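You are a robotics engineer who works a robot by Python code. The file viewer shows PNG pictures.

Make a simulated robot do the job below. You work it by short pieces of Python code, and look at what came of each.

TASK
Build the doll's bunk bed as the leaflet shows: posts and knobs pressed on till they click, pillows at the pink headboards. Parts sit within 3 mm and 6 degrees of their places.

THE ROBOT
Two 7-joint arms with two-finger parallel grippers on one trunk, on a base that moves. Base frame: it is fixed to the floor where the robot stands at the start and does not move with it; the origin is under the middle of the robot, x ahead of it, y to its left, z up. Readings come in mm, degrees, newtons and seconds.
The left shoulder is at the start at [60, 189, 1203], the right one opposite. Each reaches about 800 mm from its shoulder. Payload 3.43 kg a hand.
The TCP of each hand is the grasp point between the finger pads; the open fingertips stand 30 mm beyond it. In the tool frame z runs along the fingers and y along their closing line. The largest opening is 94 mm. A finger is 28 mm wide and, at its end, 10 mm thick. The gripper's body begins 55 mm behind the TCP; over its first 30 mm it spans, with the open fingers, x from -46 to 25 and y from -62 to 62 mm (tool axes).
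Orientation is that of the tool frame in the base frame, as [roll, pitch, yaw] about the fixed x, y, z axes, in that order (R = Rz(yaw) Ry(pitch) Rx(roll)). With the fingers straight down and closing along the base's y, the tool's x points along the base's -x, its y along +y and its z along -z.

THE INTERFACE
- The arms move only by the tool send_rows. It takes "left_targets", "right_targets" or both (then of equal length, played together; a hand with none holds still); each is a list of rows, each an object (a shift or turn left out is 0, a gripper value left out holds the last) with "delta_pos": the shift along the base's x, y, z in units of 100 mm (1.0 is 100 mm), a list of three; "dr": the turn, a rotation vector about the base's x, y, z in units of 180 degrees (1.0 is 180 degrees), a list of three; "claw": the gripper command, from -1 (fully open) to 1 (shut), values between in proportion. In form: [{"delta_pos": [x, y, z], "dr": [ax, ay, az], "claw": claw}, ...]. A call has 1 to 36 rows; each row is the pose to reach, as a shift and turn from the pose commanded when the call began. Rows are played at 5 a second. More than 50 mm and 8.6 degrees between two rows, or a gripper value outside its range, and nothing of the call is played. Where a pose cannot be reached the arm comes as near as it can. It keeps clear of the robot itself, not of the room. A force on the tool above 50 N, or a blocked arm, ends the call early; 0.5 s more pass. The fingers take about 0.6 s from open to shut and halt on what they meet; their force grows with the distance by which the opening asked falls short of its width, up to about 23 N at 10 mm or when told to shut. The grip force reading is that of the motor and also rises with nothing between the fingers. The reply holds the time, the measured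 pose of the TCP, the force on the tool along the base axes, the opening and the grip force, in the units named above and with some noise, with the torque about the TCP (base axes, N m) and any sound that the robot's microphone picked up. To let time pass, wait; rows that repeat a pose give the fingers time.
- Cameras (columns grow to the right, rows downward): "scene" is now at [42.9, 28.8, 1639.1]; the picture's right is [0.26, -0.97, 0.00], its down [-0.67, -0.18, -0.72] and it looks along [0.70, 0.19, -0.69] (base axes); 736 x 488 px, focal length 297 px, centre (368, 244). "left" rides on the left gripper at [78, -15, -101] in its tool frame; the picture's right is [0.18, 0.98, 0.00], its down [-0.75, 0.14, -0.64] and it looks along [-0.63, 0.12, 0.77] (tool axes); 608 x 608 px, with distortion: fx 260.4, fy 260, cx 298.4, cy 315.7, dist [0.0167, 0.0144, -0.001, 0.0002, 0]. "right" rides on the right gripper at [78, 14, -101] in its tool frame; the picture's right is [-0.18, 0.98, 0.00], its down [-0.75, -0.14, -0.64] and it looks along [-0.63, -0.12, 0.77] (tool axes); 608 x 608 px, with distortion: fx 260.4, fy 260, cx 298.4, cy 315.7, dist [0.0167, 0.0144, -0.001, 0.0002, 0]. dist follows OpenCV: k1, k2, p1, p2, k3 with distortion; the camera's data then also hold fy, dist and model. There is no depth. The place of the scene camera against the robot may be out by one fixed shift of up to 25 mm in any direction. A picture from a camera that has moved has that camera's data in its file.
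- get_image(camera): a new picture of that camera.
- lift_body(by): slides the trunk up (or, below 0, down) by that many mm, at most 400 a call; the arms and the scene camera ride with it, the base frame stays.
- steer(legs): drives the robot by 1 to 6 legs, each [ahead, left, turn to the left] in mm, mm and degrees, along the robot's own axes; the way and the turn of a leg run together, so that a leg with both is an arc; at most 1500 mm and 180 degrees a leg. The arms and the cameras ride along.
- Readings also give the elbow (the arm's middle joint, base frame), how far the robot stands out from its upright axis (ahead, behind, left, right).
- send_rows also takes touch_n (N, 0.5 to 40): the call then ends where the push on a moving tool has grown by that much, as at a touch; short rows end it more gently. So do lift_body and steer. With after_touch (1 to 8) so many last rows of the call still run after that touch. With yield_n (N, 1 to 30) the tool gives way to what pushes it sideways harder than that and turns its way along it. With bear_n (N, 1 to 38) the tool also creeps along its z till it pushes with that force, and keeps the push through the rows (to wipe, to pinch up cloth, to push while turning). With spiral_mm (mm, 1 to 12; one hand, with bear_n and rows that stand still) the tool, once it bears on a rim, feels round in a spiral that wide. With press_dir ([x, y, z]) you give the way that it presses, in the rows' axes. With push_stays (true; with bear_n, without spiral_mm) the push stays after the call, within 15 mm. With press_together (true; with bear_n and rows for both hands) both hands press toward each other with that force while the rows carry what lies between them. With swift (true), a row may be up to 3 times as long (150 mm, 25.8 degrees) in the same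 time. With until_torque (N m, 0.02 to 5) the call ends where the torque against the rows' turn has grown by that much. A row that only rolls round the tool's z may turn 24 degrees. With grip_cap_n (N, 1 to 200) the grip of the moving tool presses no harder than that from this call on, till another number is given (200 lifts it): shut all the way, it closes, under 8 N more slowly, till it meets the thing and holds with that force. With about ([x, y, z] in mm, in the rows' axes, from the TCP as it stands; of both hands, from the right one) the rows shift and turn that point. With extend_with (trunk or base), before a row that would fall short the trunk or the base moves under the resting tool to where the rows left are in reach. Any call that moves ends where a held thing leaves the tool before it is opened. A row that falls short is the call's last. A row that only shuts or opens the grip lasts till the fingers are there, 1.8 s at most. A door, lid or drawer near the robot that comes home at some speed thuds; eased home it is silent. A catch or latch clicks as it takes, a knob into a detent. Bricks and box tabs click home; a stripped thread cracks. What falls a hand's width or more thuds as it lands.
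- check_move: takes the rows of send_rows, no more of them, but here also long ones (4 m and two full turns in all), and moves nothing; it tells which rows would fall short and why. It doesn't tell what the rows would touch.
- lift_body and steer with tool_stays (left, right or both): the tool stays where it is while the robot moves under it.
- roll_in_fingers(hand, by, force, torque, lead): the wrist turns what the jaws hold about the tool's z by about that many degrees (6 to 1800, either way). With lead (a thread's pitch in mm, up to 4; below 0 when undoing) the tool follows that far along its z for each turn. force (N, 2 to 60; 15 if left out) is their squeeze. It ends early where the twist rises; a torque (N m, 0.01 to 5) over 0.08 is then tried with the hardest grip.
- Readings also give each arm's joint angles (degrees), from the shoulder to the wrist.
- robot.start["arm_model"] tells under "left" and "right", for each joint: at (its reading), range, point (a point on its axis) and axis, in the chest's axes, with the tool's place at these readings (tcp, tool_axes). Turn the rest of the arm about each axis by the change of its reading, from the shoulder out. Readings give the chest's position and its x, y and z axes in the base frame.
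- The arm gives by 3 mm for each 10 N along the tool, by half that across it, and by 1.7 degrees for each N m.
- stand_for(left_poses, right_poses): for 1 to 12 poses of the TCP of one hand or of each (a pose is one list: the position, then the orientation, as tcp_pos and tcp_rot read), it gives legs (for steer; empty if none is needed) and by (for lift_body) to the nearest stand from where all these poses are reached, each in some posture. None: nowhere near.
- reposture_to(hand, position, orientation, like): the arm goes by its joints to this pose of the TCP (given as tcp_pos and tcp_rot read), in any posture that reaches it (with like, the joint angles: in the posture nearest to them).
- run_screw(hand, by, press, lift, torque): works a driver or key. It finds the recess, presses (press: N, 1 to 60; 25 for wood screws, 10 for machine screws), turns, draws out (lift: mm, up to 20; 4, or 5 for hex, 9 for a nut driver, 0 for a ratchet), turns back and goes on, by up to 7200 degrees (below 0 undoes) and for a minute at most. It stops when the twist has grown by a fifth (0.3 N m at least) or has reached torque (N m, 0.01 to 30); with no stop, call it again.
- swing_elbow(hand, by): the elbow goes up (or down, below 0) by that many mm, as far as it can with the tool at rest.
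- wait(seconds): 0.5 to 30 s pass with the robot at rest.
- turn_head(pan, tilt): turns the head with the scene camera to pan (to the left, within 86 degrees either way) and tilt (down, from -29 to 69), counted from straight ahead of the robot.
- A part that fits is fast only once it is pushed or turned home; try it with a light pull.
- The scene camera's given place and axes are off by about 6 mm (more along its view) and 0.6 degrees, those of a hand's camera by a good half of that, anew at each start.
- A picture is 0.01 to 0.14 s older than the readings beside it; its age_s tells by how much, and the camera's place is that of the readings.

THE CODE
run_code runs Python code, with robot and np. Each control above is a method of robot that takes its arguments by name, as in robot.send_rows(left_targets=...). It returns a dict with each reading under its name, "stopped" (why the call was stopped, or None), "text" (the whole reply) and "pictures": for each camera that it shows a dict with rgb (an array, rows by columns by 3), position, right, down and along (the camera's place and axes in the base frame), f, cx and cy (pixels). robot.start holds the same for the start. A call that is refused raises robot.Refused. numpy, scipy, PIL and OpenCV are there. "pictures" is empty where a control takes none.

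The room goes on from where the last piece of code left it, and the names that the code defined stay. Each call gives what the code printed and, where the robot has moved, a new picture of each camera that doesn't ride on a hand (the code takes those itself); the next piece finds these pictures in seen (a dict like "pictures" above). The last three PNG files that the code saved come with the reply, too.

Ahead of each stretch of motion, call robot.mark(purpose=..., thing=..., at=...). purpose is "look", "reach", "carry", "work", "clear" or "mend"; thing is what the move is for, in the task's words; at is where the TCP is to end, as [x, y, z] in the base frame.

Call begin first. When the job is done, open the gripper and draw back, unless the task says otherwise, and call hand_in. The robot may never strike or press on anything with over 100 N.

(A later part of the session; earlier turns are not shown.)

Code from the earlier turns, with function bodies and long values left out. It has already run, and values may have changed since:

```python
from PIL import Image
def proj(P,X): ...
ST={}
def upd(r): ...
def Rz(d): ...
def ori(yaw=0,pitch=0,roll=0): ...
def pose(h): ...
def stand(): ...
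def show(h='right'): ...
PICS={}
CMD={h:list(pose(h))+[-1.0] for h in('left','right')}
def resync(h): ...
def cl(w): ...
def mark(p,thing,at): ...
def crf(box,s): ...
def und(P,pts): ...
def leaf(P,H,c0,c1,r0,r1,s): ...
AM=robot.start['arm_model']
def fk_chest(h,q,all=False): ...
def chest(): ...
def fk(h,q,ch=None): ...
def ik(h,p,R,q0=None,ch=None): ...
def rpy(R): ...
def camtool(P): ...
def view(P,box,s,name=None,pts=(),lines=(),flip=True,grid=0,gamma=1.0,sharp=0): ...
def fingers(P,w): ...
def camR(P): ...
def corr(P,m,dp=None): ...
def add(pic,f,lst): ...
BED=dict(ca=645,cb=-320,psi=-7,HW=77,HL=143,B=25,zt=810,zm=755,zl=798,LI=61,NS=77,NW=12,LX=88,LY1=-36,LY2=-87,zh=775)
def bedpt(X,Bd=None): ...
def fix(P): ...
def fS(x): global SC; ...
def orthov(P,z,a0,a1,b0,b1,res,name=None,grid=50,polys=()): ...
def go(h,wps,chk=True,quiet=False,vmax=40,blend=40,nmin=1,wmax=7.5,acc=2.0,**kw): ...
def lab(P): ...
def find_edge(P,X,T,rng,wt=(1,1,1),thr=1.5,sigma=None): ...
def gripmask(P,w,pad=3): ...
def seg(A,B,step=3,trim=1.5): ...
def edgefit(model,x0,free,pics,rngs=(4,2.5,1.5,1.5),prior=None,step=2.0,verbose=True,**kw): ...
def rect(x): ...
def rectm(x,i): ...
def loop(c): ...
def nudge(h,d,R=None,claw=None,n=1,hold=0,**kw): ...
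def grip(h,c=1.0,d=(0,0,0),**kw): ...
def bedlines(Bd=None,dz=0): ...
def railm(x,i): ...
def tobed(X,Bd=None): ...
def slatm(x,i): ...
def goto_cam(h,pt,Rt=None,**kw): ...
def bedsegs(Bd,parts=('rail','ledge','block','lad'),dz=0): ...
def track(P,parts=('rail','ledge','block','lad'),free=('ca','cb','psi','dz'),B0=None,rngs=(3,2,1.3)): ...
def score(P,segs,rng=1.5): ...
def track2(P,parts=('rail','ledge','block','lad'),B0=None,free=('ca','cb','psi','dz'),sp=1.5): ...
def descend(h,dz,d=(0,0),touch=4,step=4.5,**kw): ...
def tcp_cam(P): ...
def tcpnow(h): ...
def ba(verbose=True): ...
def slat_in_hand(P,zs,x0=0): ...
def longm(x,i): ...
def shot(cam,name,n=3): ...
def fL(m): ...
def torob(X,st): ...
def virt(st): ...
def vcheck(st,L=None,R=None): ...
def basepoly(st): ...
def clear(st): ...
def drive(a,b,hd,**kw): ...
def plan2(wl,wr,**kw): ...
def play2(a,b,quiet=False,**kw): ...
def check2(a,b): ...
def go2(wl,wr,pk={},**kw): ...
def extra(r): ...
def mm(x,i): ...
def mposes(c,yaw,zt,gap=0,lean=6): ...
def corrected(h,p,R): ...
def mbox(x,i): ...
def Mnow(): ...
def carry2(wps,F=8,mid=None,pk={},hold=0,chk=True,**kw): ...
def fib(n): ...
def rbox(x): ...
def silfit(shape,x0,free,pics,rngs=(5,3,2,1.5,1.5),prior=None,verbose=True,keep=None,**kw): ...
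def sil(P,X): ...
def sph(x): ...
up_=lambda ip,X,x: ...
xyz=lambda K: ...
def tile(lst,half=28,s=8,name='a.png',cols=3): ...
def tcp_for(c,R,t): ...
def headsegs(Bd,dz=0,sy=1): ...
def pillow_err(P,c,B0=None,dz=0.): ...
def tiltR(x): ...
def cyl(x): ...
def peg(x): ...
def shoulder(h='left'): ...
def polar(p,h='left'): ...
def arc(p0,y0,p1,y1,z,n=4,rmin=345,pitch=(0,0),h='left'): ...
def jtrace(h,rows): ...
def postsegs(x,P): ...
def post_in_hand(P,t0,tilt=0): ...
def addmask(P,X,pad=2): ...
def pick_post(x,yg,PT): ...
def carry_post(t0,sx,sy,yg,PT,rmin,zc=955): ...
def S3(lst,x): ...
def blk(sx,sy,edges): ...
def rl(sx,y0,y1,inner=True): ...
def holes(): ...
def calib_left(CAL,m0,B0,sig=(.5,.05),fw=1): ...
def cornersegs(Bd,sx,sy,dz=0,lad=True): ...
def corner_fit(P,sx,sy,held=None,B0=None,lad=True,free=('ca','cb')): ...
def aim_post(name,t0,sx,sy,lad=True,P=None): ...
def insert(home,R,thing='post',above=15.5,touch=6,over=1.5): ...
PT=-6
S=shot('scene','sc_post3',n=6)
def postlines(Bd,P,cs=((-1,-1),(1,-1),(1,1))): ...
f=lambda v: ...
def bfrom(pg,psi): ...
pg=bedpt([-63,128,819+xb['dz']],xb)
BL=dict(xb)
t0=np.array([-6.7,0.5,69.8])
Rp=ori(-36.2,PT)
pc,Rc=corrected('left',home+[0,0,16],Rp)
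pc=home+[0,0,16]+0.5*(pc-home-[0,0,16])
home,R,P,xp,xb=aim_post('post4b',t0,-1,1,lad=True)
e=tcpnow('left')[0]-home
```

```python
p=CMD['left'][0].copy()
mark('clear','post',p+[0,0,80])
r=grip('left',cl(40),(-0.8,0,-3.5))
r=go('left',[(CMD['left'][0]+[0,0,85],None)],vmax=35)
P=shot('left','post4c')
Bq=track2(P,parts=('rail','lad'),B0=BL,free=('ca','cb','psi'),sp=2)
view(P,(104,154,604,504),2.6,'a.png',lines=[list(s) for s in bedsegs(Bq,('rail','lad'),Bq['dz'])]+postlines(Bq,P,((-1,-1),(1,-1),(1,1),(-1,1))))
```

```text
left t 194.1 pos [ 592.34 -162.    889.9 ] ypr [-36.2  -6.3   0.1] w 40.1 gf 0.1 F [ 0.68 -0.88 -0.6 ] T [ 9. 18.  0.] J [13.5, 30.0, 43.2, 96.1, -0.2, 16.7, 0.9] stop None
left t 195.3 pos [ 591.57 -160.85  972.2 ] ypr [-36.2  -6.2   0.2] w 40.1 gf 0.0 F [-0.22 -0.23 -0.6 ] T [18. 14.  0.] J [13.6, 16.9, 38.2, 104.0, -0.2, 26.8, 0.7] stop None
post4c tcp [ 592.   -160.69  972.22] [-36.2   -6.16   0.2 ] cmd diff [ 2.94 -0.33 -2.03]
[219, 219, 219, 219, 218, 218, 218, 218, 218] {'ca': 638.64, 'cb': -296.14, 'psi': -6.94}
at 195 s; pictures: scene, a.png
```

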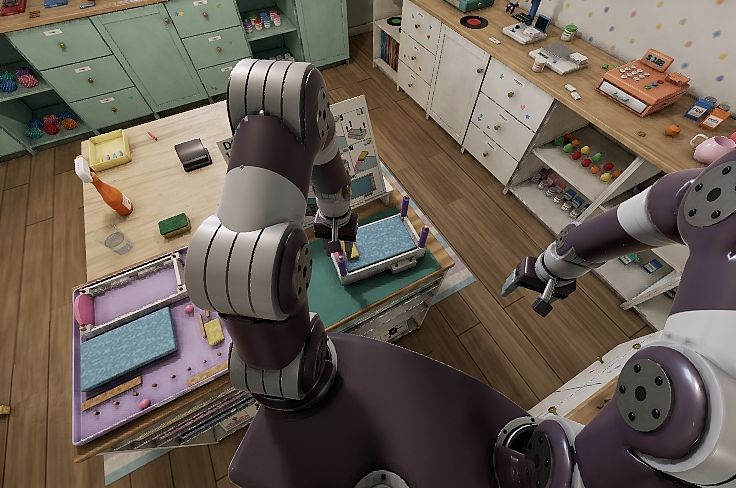

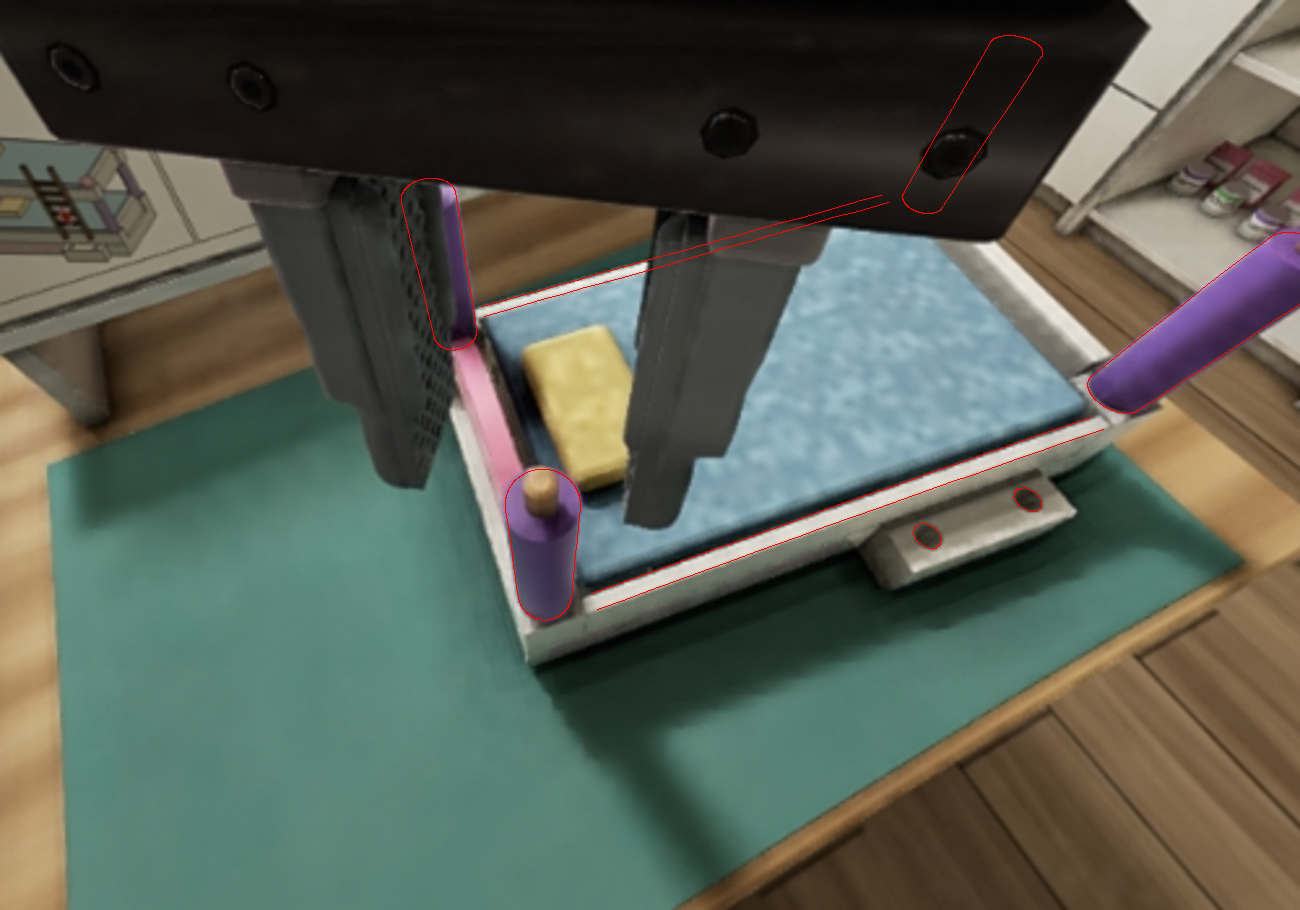

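```python
BL=dict(Bq); print(BED)
try: print(pillow_err(P,bedpt([0,85,830.],BL),BL,BL['dz']))
except Exception as ex: print('err',ex)
c=np.array([857,416,790.])
for k,Q in PICS.items():
    Qf=fix(Q); d=c-Qf['position']; 
    try: uv=proj(Qf,c)
    except Exception: continue
    if d@Qf['along']>0 and 0<uv[0]<Q['rgb'].shape[1] and 0<uv[1]<Q['rgb'].shape[0]: print(k,round(np.linalg.norm(d)),uv.round(),Qf['position'].round())
```

```text
{'ca': 633.9600620806468, 'cb': -302.9198691166236, 'psi': -8.153107886592645, 'HW': 75.0, 'HL': 140.0, 'B': 24.0, 'zt': 819.0406756634261, 'zm': 758.3512706791465, 'zl': 806.6778131456543, 'LI': 58.2, 'NS': 75.0, 'NW': 11.218474668791066, 'LX': 86.03662077895595, 'LY1': -35.53628765744395, 'LY2': -85.83288401441446, 'zh': 788.6568743476482, 'RI': 69.0, 'zr': 817.5}
{'ca': 636.52, 'cb': -293.69, 'psi': -6.91, 'dz': 14.01} n 82 med 0.15
{'a': 649.75, 'b': -211.91, 'yaw': -7.4, 'z': 830.11} n 84 med 0.13
pillow in bed [  3.3   82.78 816.1 ] -0.4989280150699926
(array([  3.3 ,  82.78, 816.1 ]), {'a': 649.7480282735551, 'b': -211.9060735718148, 'z': 830.1070653922563, 'yaw': -7.4039933548745305, 'L': 70.63985147870756, 'W': 41.80073021573521, 'T': 13.724847679279936, 'r': 6.375235838159825}, {'dz': 14.006015232303714, 'ca': 636.5225413434174, 'cb': -293.6894256213446, 'psi': -6.905065339804538, 'HW': 75.0, 'HL': 140.0, 'B': 24.0, 'zt': 819.0406756634261, 'zm': 758.3512706791465, 'zl': 806.6778131456543, 'LI': 58.2, 'NS': 75.0, 'NW': 11.218474668791066, 'LX': 86.03662077895595, 'LY1': -35.53628765744395, 'LY2': -85.83288401441446, 'zh': 788.6568743476482, 'RI': 69.0, 'zr': 817.5})
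S0 1229 [222. 279.] [  63.   13. 1637.]
L0 563 [393. 420.] [ 355.  368. 1042.]
S1 1081 [318. 290.] [ 278.   76. 1637.]
L1 545 [194. 413.] [ 386.  526. 1041.]
S2 1082 [318. 290.] [ 277.   74. 1637.]
R5 468 [581. 373.] [533. 145. 992.]
R12 487 [119. 476.] [538.  74. 927.]
R13 483 [111. 498.] [538.  71. 902.]
S3 1080 [318. 290.] [ 277.   76. 1635.]
S4 1083 [318. 290.] [ 277.   74. 1638.]
S5 1100 [589. 266.] [ 182.  126. 1608.]
L2 251 [430. 258.] [ 752.  501. 1002.]
R26 407 [325. 383.] [ 514.  441. 1008.]
L3 181 [457. 302.] [763. 494. 924.]
R27 373 [334. 436.] [512. 443. 931.]
L4 211 [446. 280.] [755. 498. 955.]
R28 383 [330. 417.] [515. 444. 960.]
post4h 393 [ 46. 342.] [ 544.  334. 1013.]
sc_post3 1141 [132. 294.] [ 214.  -40. 1614.]
at 195 s; pictures: none, as the robot has not moved
```

```python
print(tobed([649.75,-211.9,830],BL))
ims=[view(fix(PICS[k]),(0,0,608,608),1.5) for k in('L2','L3','R26','L1')]
im=Image.new('RGB',(1824,912)); im.paste(ims[0],(0,0)); im.paste(ims[1],(912,0)); im.save('a.png')
im=Image.new('RGB',(1824,912)); im.paste(ims[2],(0,0)); im.paste(ims[3],(912,0)); im.save('b.png')
view(S,(60,230,230,350),7,'c.png',flip=False)
```

```text
[  0.84  84.96 830.  ]
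at 195 s; pictures: a.png, b.png, c.png
```

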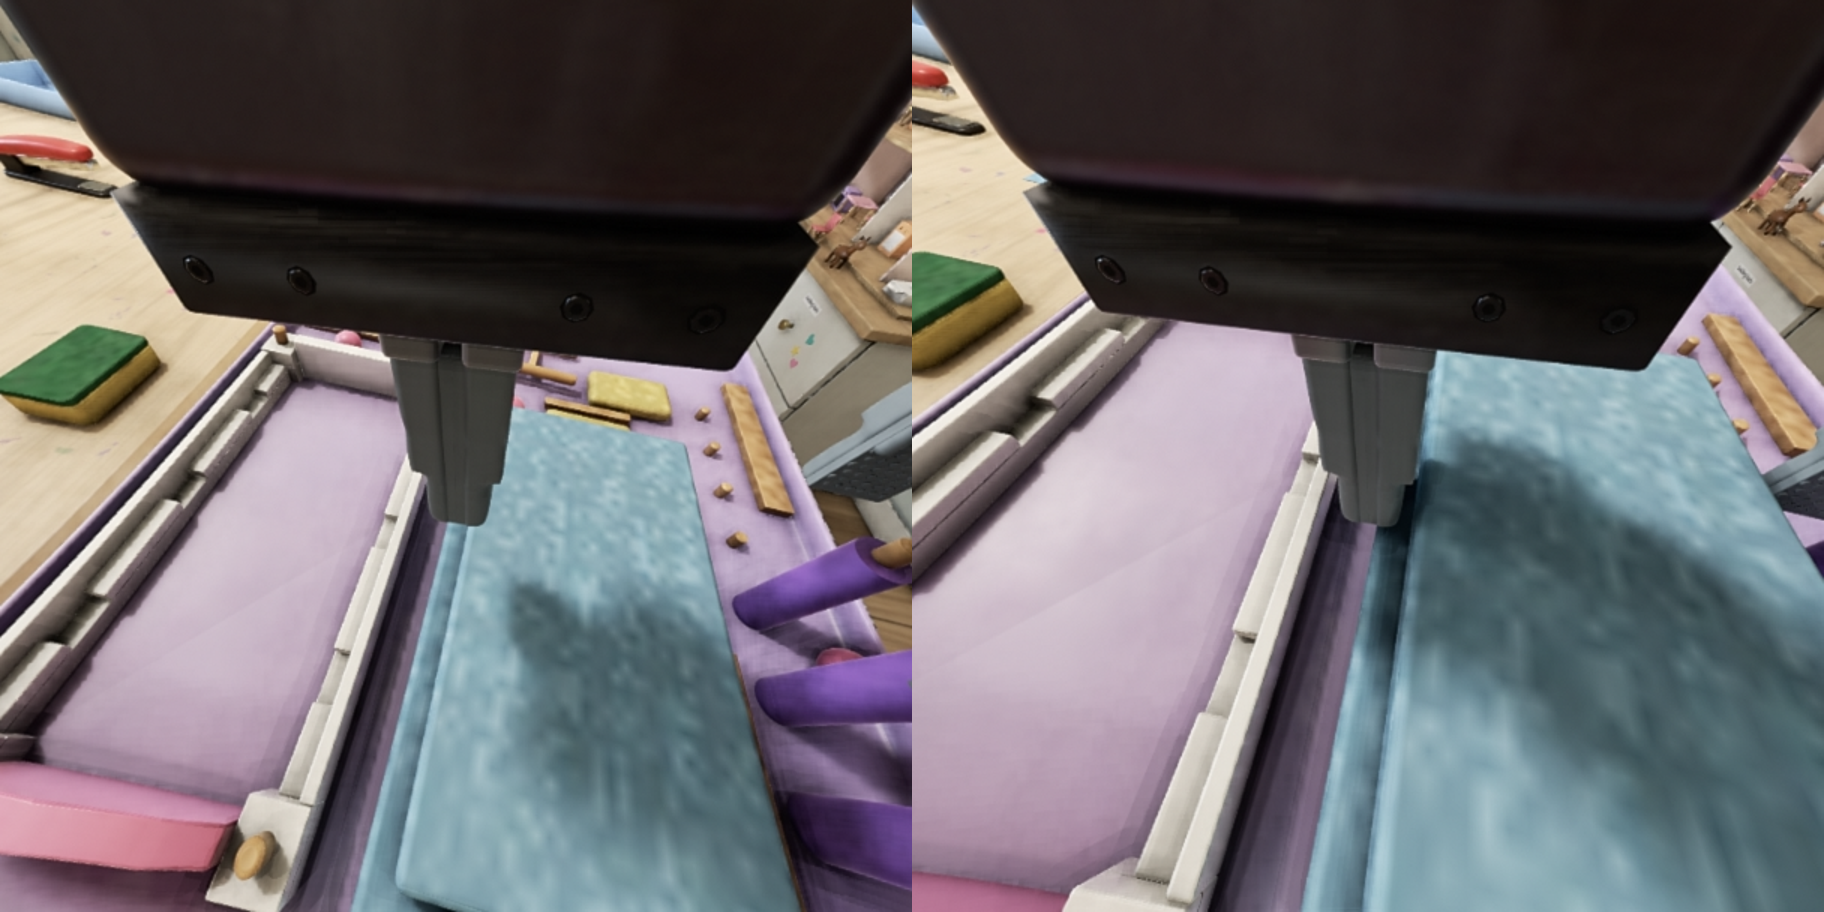

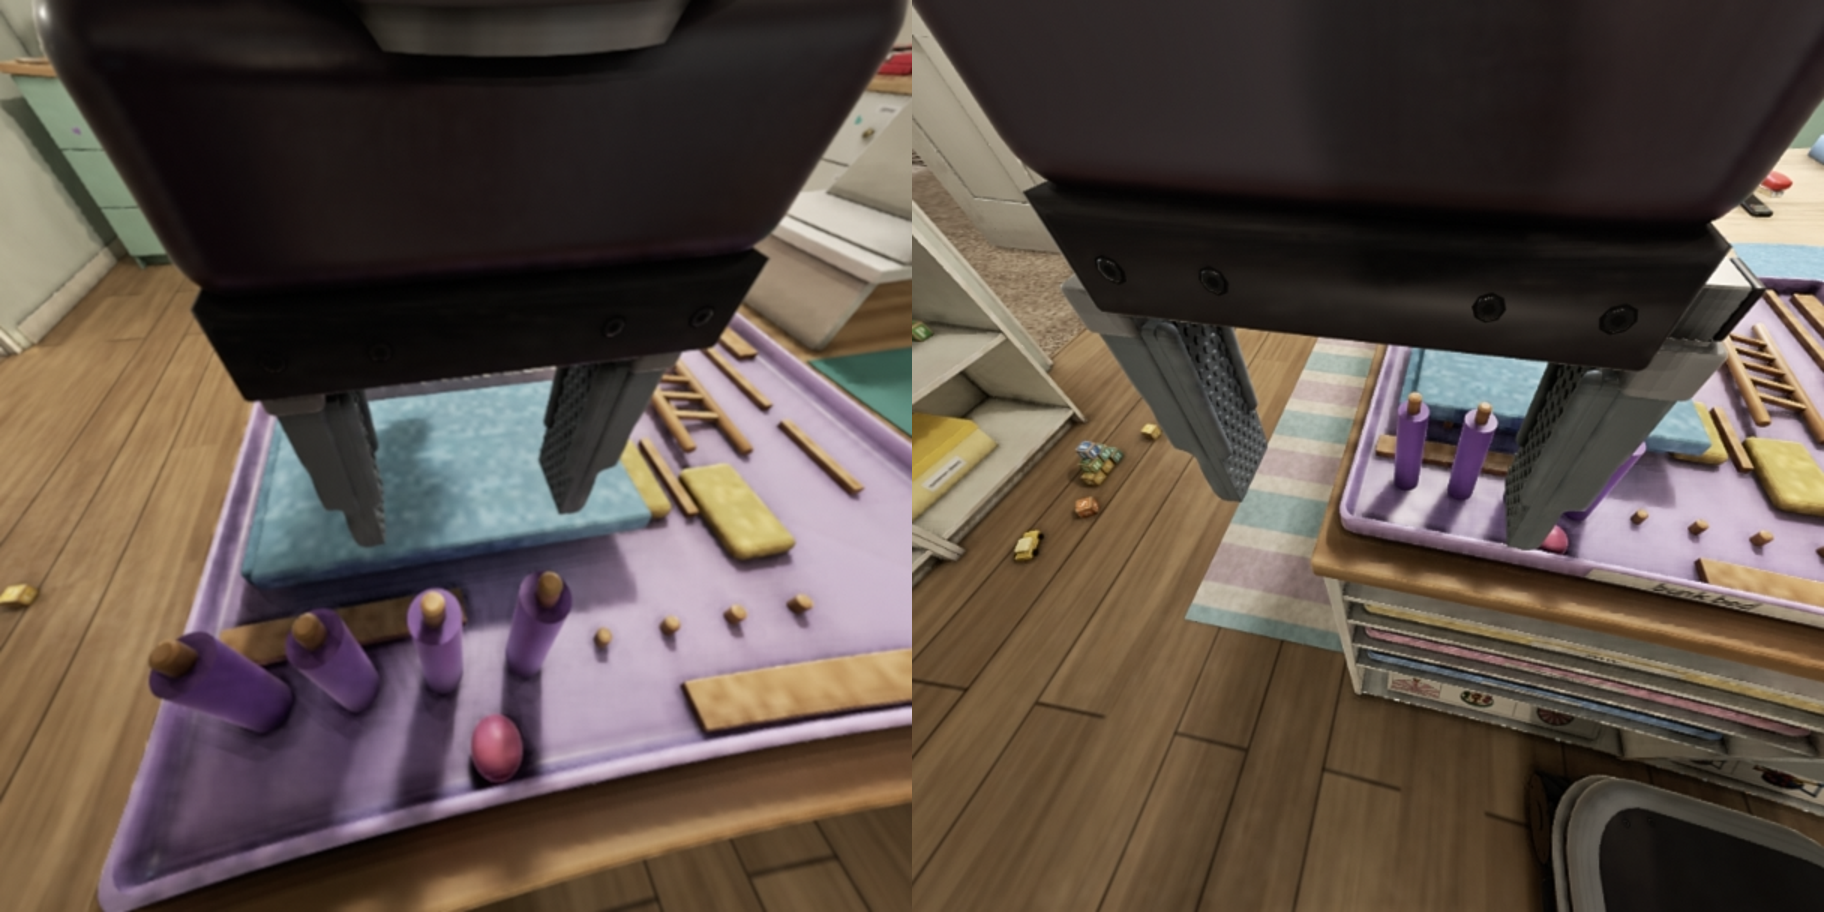

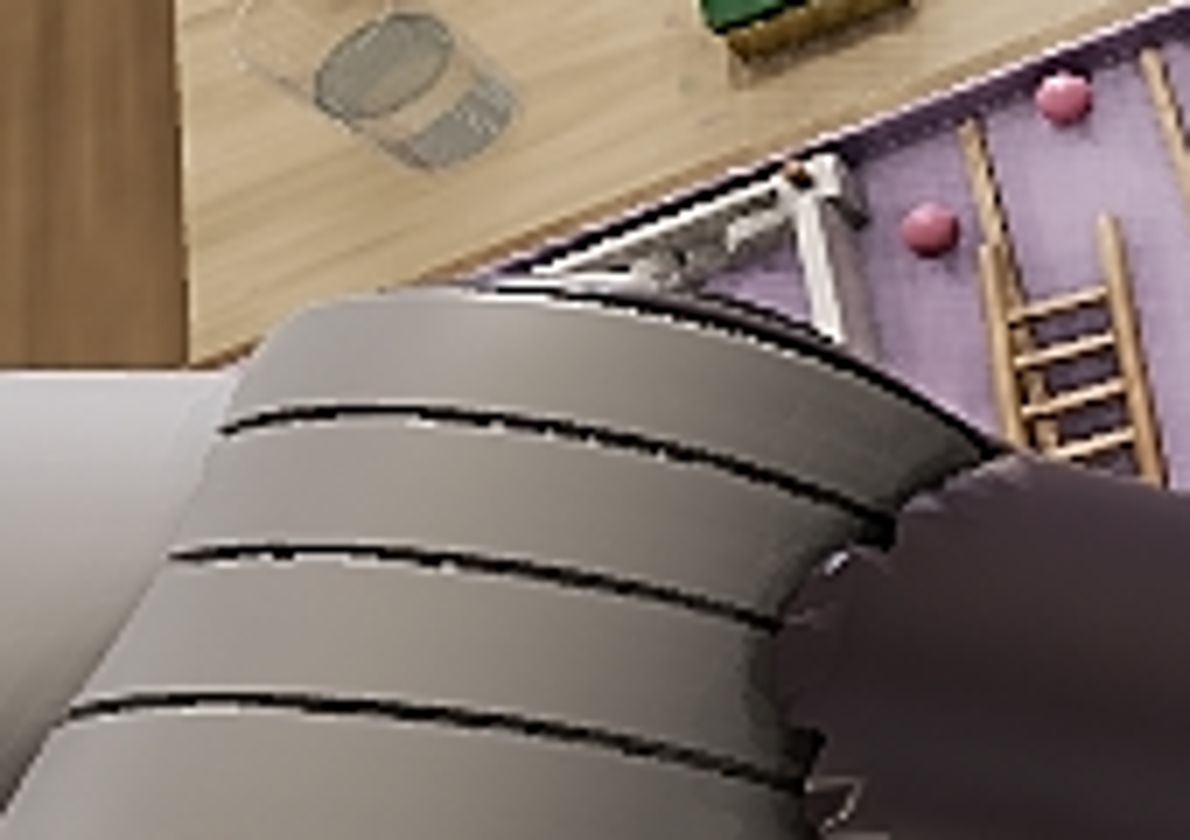

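```python
print(AM['left']['range'],AM['right']['range'])
for hd in (0,-10,-20,-30,-40,-50): print(hd,[ (a,clear((a,-54,hd))) for a in (150,165,180,195)])
```

```text
[[-129.0, 129.0], [-18.0, 155.0], [-26.0, 95.0], [2.0, 147.0], [-164.0, 164.0], [-115.0, 55.0], [-172.0, 172.0]] [[-129.0, 129.0], [-18.0, 155.0], [-26.0, 95.0], [2.0, 147.0], [-164.0, 164.0], [-115.0, 55.0], [-172.0, 172.0]]
0 [(150, (114, 67)), (165, (99, 67)), (180, (84, 67)), (195, (69, 67))]
-10 [(150, (99, 77)), (165, (84, 79)), (180, (69, 82)), (195, (54, 85))]
-20 [(150, (70, 75)), (165, (55, 80)), (180, (40, 85)), (195, (25, 90))]
-30 [(150, (50, 61)), (165, (35, 68)), (180, (20, 76)), (195, (5, 83))]
-40 [(150, (39, 38)), (165, (24, 48)), (180, (9, 57)), (195, (-6, 67))]
-50 [(150, (37, 7)), (165, (22, 19)), (180, (7, 30)), (195, (-8, 42))]
at 195 s; pictures: none, as the robot has not moved
```

```python
def arcsim(s0,s1,n=20):
    s0=np.array(s0,float); s1=np.array(s1,float); th=s1[2]-s0[2]; d=Rz(-s0[2])[:2,:2]@(s1[:2]-s0[:2])
    if abs(th)>1e-3:
        t=np.radians(th); d=Rz(-th/2)[:2,:2]@d*(t/2)/np.sin(t/2)
    s=s0.copy(); out=[s.copy()]
    for k in range(n):
        s[:2]+=Rz(s[2]+th/n/2)[:2,:2]@d/n; s[2]+=th/n; out.append(s.copy())
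    return np.array(out)
def arcclear(s0,s1):
    A=arcsim(s0,s1); C=np.array([clear(s) for s in A]); print(np.round(s0),'->',np.round(s1),'min clear',C.min(0),'end',C[-1])
def vchest(st,dz=0):
    c,Rc=chest(); s=stand(); Rr=Rz(st[2]-s[2]); return Rr@(c-[s[0],s[1],0])+[st[0],st[1],dz],Rr@Rc
def vik(h,st,p,R,dz=0):
    ch=vchest(st,dz); sh=ch[0]+ch[1]@np.array(AM[h]['point'][1]); d=np.array(p)[:2]-sh[:2]; j1=np.degrees(np.arctan2(d[1],d[0]))-st[2]
    q,e=ik(h,np.array(p,float),R,[j1 if h=='left' else -j1,45,28,75,0,30,0],ch); return q.round(),round(e,1),round(np.linalg.norm(d))
SP=(232,416,0); SB=(168,-72,-35)
arcclear(stand(),SP); arcclear(SP,SB); arcclear(SP,(190,200,-8)); arcclear((190,200,-8),SB)
for pl,pr in((6,10),(10,10),(14,14)):
    print('pitch',pl,pr)
    print(' pick',vik('left',SP,[856,544,836],ori(-1.5,pl)),vik('right',SP,[849,288,807],ori(-1.5,pr)))
    for dz in(0,35):
        print(' place',vik('left',SB,bedpt([-4,128,975+dz],BL),ori(-7,pl)),vik('right',SB,bedpt([-5,-128,946+dz],BL),ori(-7,pr)))
```

```text
[164. -54. -51.] -> [232 416   0] min clear [-43  17] end [ 32 537]
[232 416   0] -> [168 -72 -35] min clear [-12  46] end [25 46]
[232 416   0] -> [190 200  -8] min clear [ 32 333] end [ 63 333]
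[190 200  -8] -> [168 -72 -35] min clear [17 46] end [25 46]
pitch 6 10
 pick (array([-7., 84.,  7., 38., -1., 45.,  5.]), np.float64(0.0), 569) (array([-7., 82., 12., 42., -3., 34., 10.]), np.float64(0.0), 561)
 place (array([-0., 24., 35., 94., -7., 22., 35.]), np.float64(0.0), 392) (array([-16.,  52.,  21.,  63.,   3.,  34., -14.]), np.float64(0.0), 535)
 place (array([-0., 20., 32., 96., -6., 27., 34.]), np.float64(0.0), 392) (array([-16.,  47.,  20.,  65.,   3.,  38., -14.]), np.float64(0.0), 535)
pitch 10 10
 pick (array([-7., 79., 12., 43., -1., 36.,  6.]), np.float64(0.0), 569) (array([-7., 82., 12., 42., -3., 34., 10.]), np.float64(0.0), 561)
 place (array([ -1.,  19.,  42.,  92., -15.,  19.,  43.]), np.float64(0.0), 392) (array([-16.,  52.,  21.,  63.,   3.,  34., -14.]), np.float64(0.0), 535)
 place (array([ -1.,  16.,  36.,  97., -13.,  23.,  41.]), np.float64(0.0), 392) (array([-16.,  47.,  20.,  65.,   3.,  38., -14.]), np.float64(0.0), 535)
pitch 14 14
 pick (array([-7., 74., 16., 47., -2., 28.,  7.]), np.float64(0.0), 569) (array([-7., 78., 16., 46., -5., 26., 12.]), np.float64(0.0), 561)
 place (array([ -3.,  11.,  54.,  87., -24.,  18.,  52.]), np.float64(0.0), 392) (array([-16.,  48.,  24.,  66.,   6.,  28., -17.]), np.float64(0.0), 535)
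 place (array([ -3.,  10.,  45.,  94., -21.,  20.,  49.]), np.float64(0.0), 392) (array([-16.,  44.,  23.,  68.,   5.,  31., -16.]), np.float64(0.0), 535)
at 195 s; pictures: none, as the robot has not moved
```

```python
def legs_to(sts):
    s=stand(); out=[]
    for t in sts:
        t=np.array(t,float); d=Rz(-s[2])[:2,:2]@(t[:2]-s[:2]); th=t[2]-s[2]
        if abs(th)>1e-3:
            r_=np.radians(th); d=Rz(-th/2)[:2,:2]@d*(r_/2)/np.sin(r_/2)
        out.append([float(d[0]),float(d[1]),float(th)]); s=t
    return out
def drive_via(sts,**kw):
    r=upd(robot.steer(legs=legs_to(sts),**kw)); extra(r); print('stand',stand(),'t',ST['time_s'],r['stopped'])
    for h in CMD: resync(h)
    return r
for v in[(150,130,-25),(140,150,-25),(150,150,-15),(145,170,-20)]:
    arcclear(stand(),v); arcclear(v,SP)
def ride(h,sts):
    s0=stand(); p=pose(h)[0]; rel=Rz(-s0[2])@(p-[s0[0],s0[1],0]); out=[]; s=s0
    for t in sts:
        for u in arcsim(s,t,4)[1:]: out.append(Rz(u[2])@rel+[u[0],u[1],0])
        s=t
    return np.array(out).round()
print(ride('left',[(145,170,-20),SP])); print(ride('right',[(145,170,-20),SP]))
```

```text
[164. -54. -51.] -> [150 130 -25] min clear [18 17] end [ 59 236]
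[150 130 -25] -> [232 416   0] min clear [ 32 236] end [ 32 537]
[164. -54. -51.] -> [140 150 -25] min clear [20 17] end [ 69 249]
[140 150 -25] -> [232 416   0] min clear [ 32 249] end [ 32 537]
[164. -54. -51.] -> [150 150 -15] min clear [15 17] end [ 84 275]
[150 150 -15] -> [232 416   0] min clear [ 32 275] end [ 32 537]
[164. -54. -51.] -> [145 170 -20] min clear [17 17] end [ 75 283]
[145 170 -20] -> [232 416   0] min clear [ 32 283] end [ 32 537]
[[609. -47. 972.]
 [610.  69. 972.]
 [596. 184. 972.]
 [567. 295. 972.]
 [585. 390. 972.]
 [593. 486. 972.]
 [594. 582. 972.]
 [586. 678. 972.]]
[[ 332. -397.  987.]
 [ 383. -316.  987.]
 [ 422. -228.  987.]
 [ 450. -136.  987.]
 [ 505.  -50.  987.]
 [ 552.   41.  987.]
 [ 592.  136.  987.]
 [ 623.  233.  987.]]
at 195 s; pictures: none, as the robot has not moved
```

```python
mark('reach','upper frame',[586,678,972])
r=drive_via([(140,150,-25),SP])
upd(robot.turn_head(pan=0,tilt=56))
S=shot('scene','sc_uf',n=6)
UF=dict(BED,ca=857.,cb=416.,psi=-1.5,dz=795.5-819)
view(S,(260,120,480,330),5,'a.png',flip=False,lines=bedlines(UF,UF['dz']))
show('left'); show('right')
```

```text
stand [228.34 410.82   0.6 ] t 199.0 None
left t 200.3 pos [581.68 677.58 971.9 ] ypr [14.8 -6.2  0.1] w 40.1 gf 0.1 F [-0.28  1.02 -0.2 ] T [  4.   9. -20.] J [13.7, 17.0, 38.2, 103.9, -0.2, 27.0, 0.6] stop None
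right t 200.3 pos [620.93 231.31 987.6 ] ypr [0.9 0.5 0.3] w 66.0 gf 0.1 F [-0.9   0.21 -0.8 ] T [27.  9. 20.] J [-0.5, 21.8, 25.2, 112.4, 0.8, 19.9, -0.6] stop None
at 200 s; pictures: scene, a.png
```

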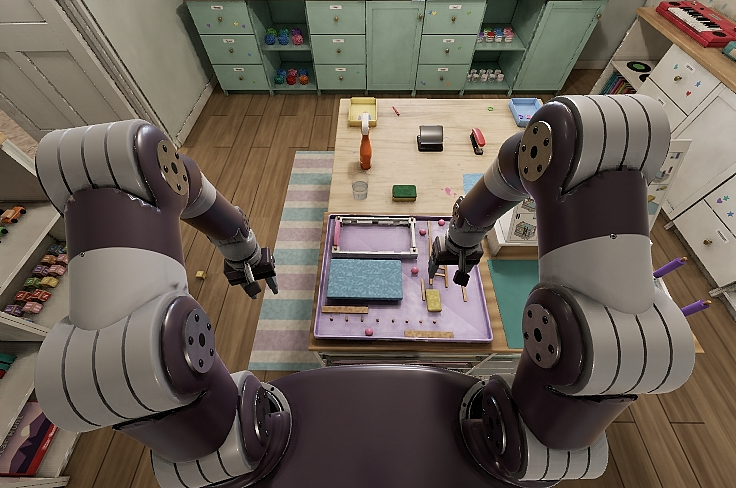

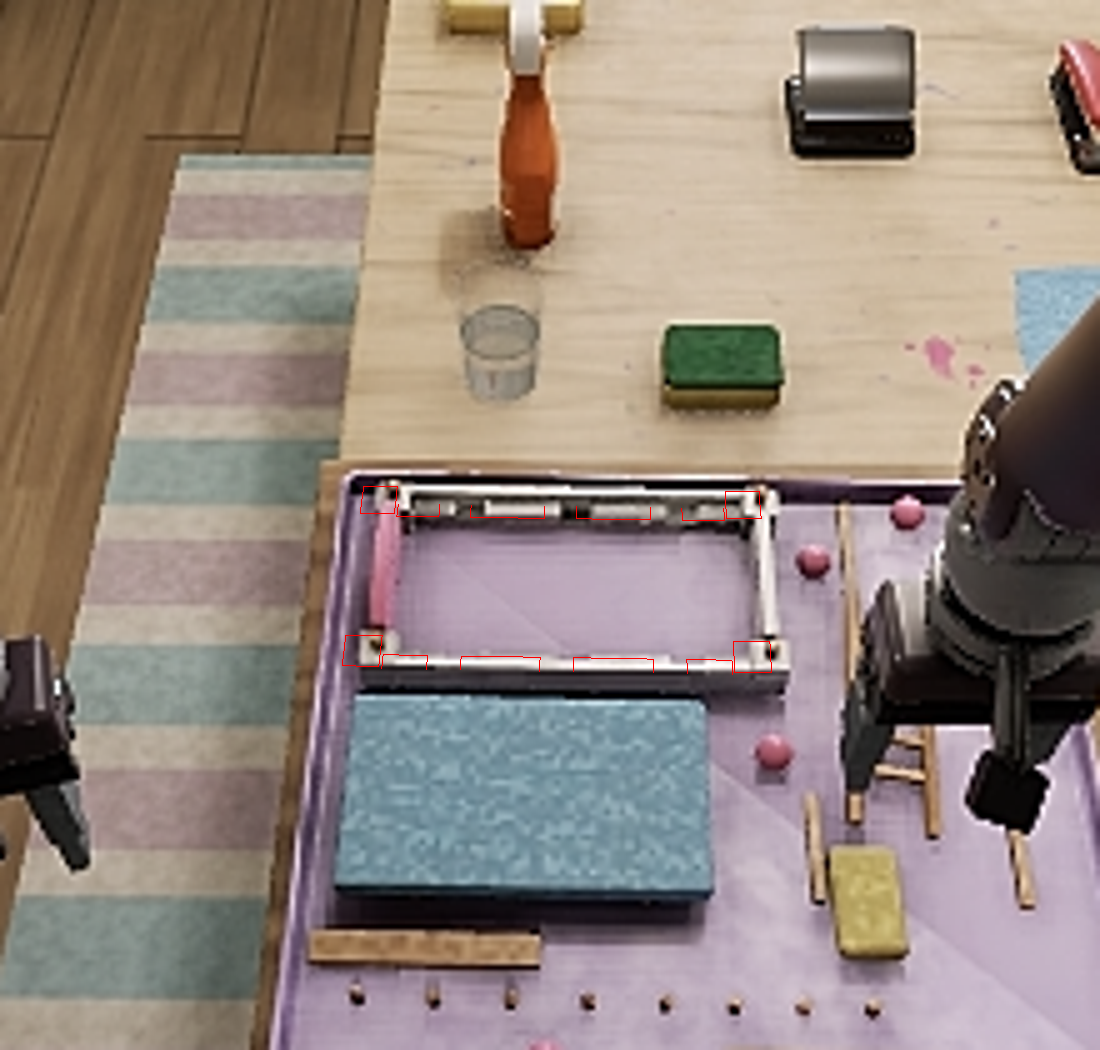

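```python
RL=ori(-1.5,8); RR=ori(-1.5,10)
hl=np.array([846,541,905.]); hr=np.array([838,285,882.])
wl=[(np.array([760,570,950.]),ori(2,4),cl(38)),(hl,RL,cl(38))]; wr=[(np.array([750,268,945.]),ori(-1,7),cl(38)),(hr,RR,cl(38))]
a,b=plan2(wl,wr,vmax=42); jtrace('left',a); jtrace('right',b)
mark('reach','upper frame',[856,544,836])
r=go2(wl,wr,pk=dict(vmax=42))
PL=shot('left','ufL'); PRr=shot('right','ufR')
ims=[view(Q,(54,154,554,604),1.9,lines=bedlines(UF,UF['dz'])) for Q in(PL,PRr)]
im=Image.new('RGB',(1900,855)); im.paste(ims[0],(0,0)); im.paste(ims[1],(950,0)); im.save('a.png')
```

```text
J6 27.0 41.0 J5 1.0 J7 1.0 6.0 J1 -7.0 12.0 err 0.0 n 9
J6 21.0 32.0 J5 3.0 J7 1.0 11.0 J1 -6.0 -1.0 err 0.0 n 9
left t 203.2 pos [846.7  540.15 904.6 ] ypr [-1.5  7.8  0. ] w 38.3 gf 0.0 F [-0.28  1.02 -0.3 ] T [-9.  4.  0.] J [-7.1, 64.4, 17.0, 49.7, -1.3, 40.9, 5.8] stop None
right t 203.2 pos [836.12 284.34 880.1 ] ypr [-1.6 10.2 -0.1] w 38.5 gf 0.0 F [-0.18  0.31  0.1 ] T [-18. -14. -10.] J [-6.4, 65.6, 12.4, 61.6, -3.4, 30.2, 11.5] stop None
ufL tcp [846.42 540.44 904.8 ] [-1.53  7.79  0.07] cmd diff [ 0.42 -0.56 -0.2 ]
ufR tcp [836.11 284.58 880.27] [-1.62 10.25 -0.16] cmd diff [-1.89 -0.42 -1.73]
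at 203 s; pictures: scene, a.png
```

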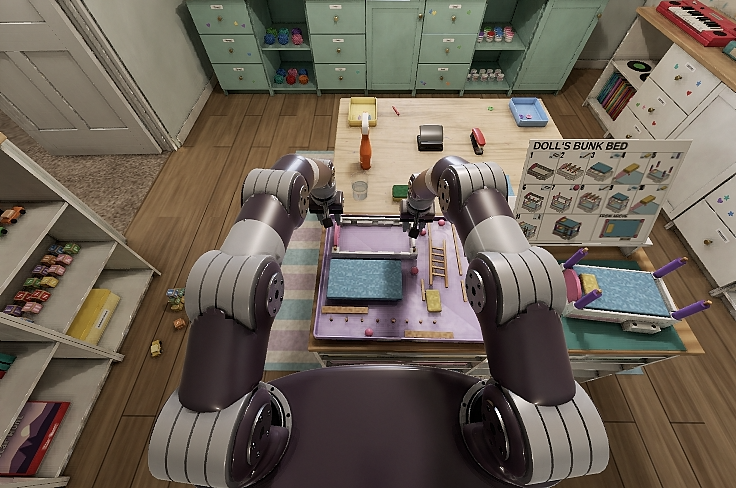

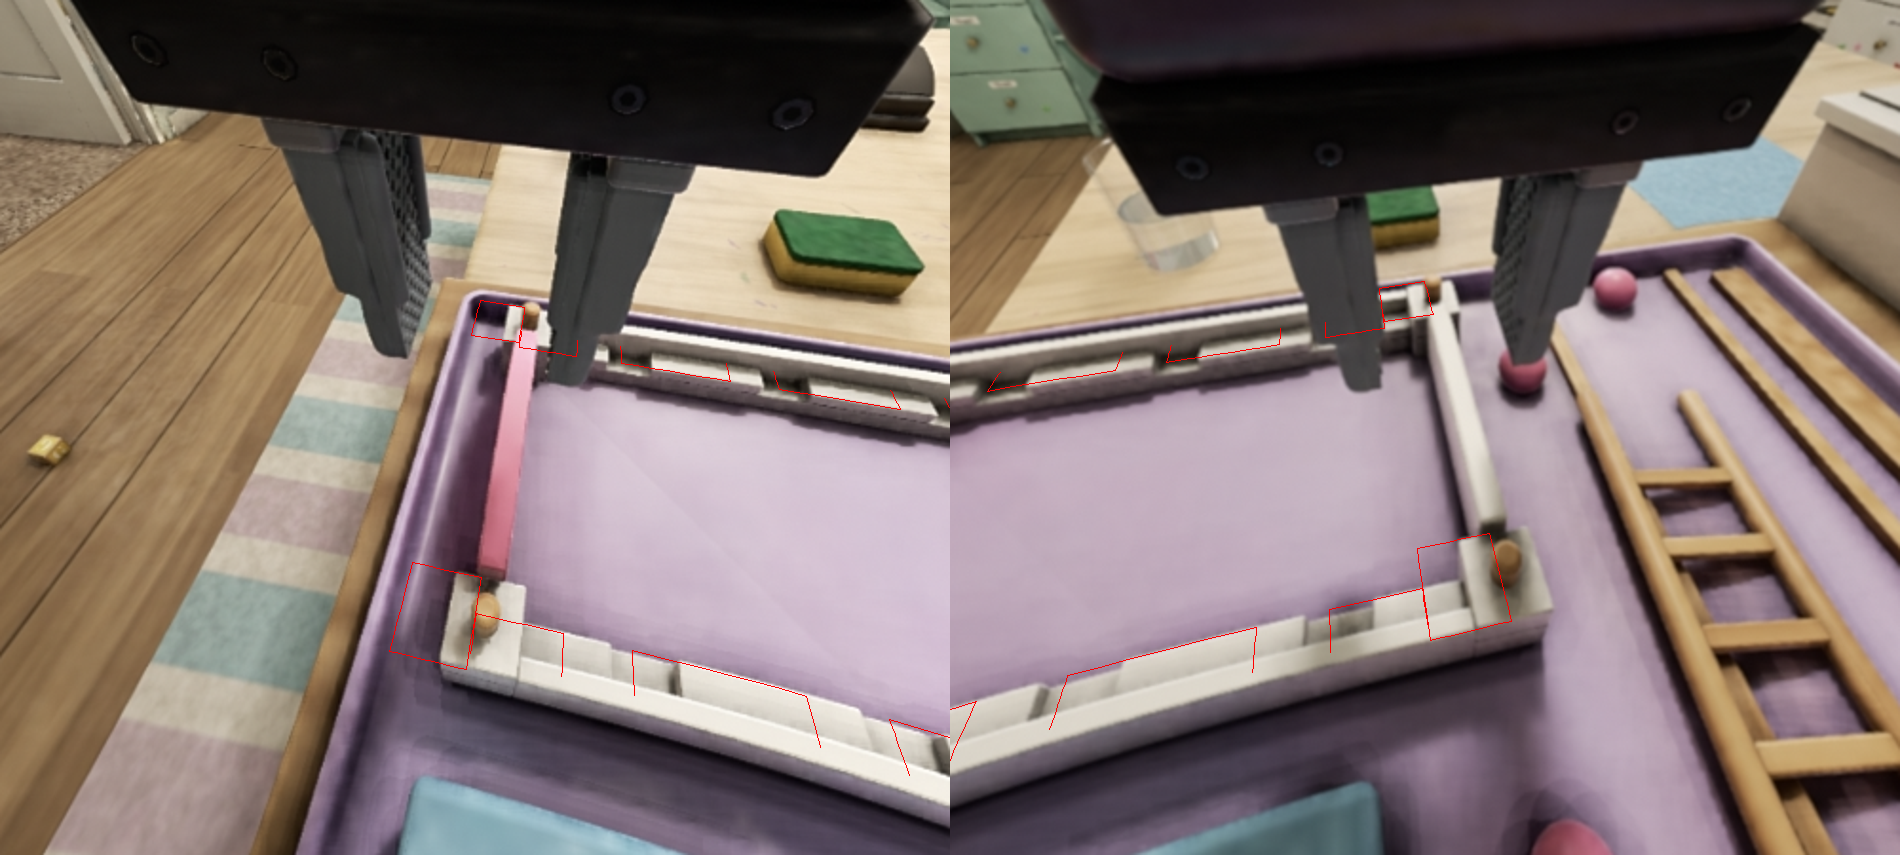

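```python
def ufit(pics,B0,parts=('rail','ledge','block'),free=('ca','cb','psi','dz'),sp=1.5,verbose=True,grid=(-1,0,1)):
    res=[]
    for da in grid:
        for db in grid:
            b=dict(B0); b['ca']+=da*sp; b['cb']+=db*sp
            x=edgefit(lambda x,i:bedsegs(x,parts,x['dz']),b,list(free),pics,rngs=(3,2,1.3),step=1.5,verbose=False)
            res.append((sum(score(P,bedsegs(x,parts,x['dz'])) for P in pics),x))
    res.sort(key=lambda t:-t[0]); x=res[0][1]
    if verbose: print([round(r[0]) for r in res],{k:round(x[k],2) for k in free})
    return x
UF=ufit([PL,PRr],dict(UF,ca=856.5,cb=401.5))
UL=ufit([PL],UF,free=('ca','cb','psi')); UR=ufit([PRr],UF,free=('ca','cb','psi'))
def boards(Bd,th=4.5,zh=28,zf=0):
    dz=Bd['dz']+Bd['zt']; L=[]
    for y in(128-th,128+th): L.append([bedpt([x,y,dz+zh-0.0055*x*x],Bd) for x in np.linspace(-49,49,9)])
    for y in(-128-th,-128+th): L.append([bedpt([x,y,dz+zf],Bd) for x in(-50,50)])
    return L
ims=[view(PL,(254,284,444,544),4,lines=bedlines(UF,UF['dz'])+boards(UF)),view(PRr,(204,274,394,534),4,lines=bedlines(UF,UF['dz'])+boards(UF))]
im=Image.new('RGB',(1520,1040)); im.paste(ims[0],(0,0)); im.paste(ims[1],(760,0)); im.save('a.png')
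```

```text
[635, 631, 631, 630, 627, 627, 487, 401, 383] {'ca': 857.54, 'cb': 402.47, 'psi': -1.56, 'dz': -24.92}
[343, 343, 341, 341, 340, 309, 307, 294, 239] {'ca': 857.68, 'cb': 400.82, 'psi': -1.45}
[365, 365, 364, 364, 364, 363, 362, 359, 359] {'ca': 857.43, 'cb': 402.42, 'psi': -1.56}
at 203 s; pictures: a.png
```

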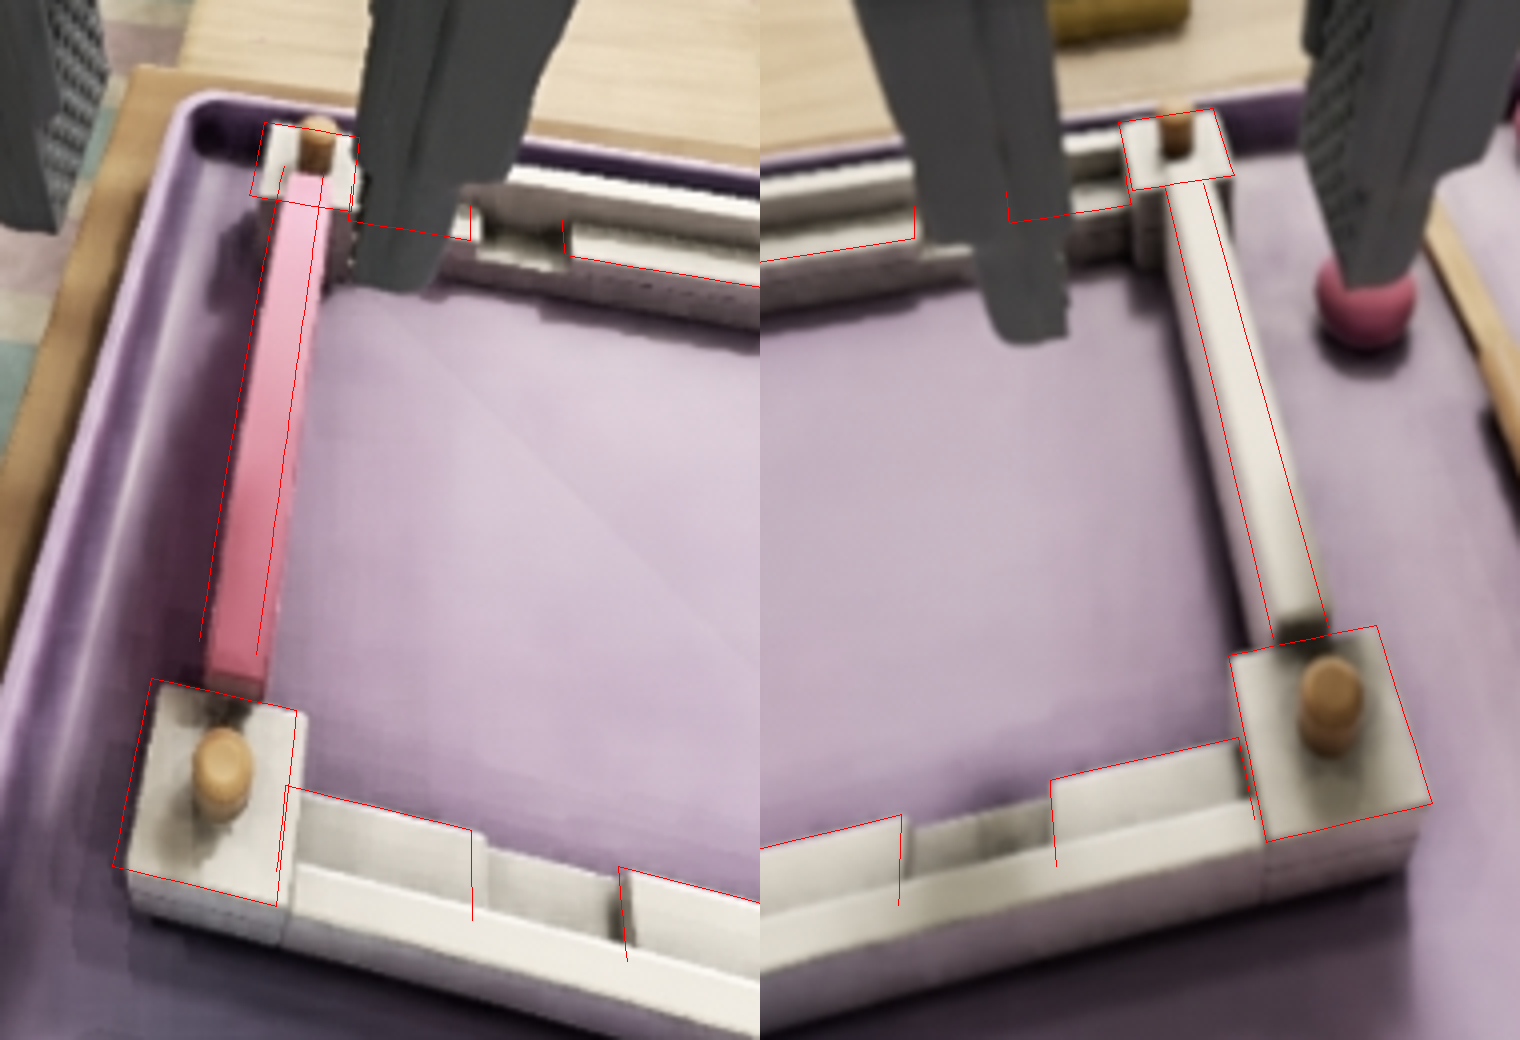

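```python
gl=bedpt([0,128,814],UL)-18*RL[:,2]; gr=bedpt([0,-128,790],UR)-18*RR[:,2]; print(gl,gr)
cL,cRL=corrected('left',gl,RL); cR,cRR=corrected('right',gr,RR)
mark('reach','upper frame',gl)
r=go2([(cL-RL[:,2]*38,cRL,cl(32)),(cL,cRL,cl(28))],[(cR-RR[:,2]*38,cRR,cl(32)),(cR,cRR,cl(28))],pk=dict(vmax=22,blend=15))
PL=shot('left','ufL2'); PRr=shot('right','ufR2')
UL2=ufit([PL],UL,free=('ca','cb','psi','dz')); UR2=ufit([PRr],UR,free=('ca','cb','psi','dz'))
for Q,U in((PL,UL2),(PRr,UR2)): p,R=Q['tcpc']; print(tobed(p+18*R[:,2],U))
ims=[view(Q,(54,154,554,604),1.9,lines=bedlines(U,U['dz'])) for Q,U in((PL,UL2),(PRr,UR2))]
im=Image.new('RGB',(1900,855)); im.paste(ims[0],(0,0)); im.paste(ims[1],(950,0)); im.save('a.png')
```

```text
[858.41 528.85 831.82] [850.82 274.55 807.73]
left t 205.6 pos [859.23 527.91 833.6 ] ypr [-1.5  8.1 -0.2] w 28.0 gf 0.1 F [0.09 0.18 0.4 ] T [-18.   9. -10.] J [-8.1, 81.8, 11.1, 36.5, -0.9, 42.3, 6.6] stop None
right t 205.6 pos [852.72 274.79 807.1 ] ypr [-1.5  9.7  0.1] w 28.3 gf 0.1 F [-0.49 -0.32  0.1 ] T [  5. -36. -10.] J [-4.9, 83.0, 7.8, 46.2, -1.9, 33.2, 8.4] stop None
ufL2 tcp [859.25 527.68 833.17] [-1.54  8.1  -0.22] cmd diff [ 1.26 -1.73  1.15]
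ufR2 tcp [852.32 274.48 807.18] [-1.47  9.71  0.1 ] cmd diff [-0.39 -0.49 -2.28]
[258, 258, 258, 256, 237, 206, 176, 164, 162] {'ca': 856.83, 'cb': 400.56, 'psi': -1.61, 'dz': -24.48}
[170, 164, 154, 113, 112, 104, 100, 99, 92] {'ca': 857.34, 'cb': 402.45, 'psi': -1.56, 'dz': -25.43}
[  1.4  127.08 815.35]
[   1.49 -128.03  789.43]
at 206 s; pictures: scene, a.png
```

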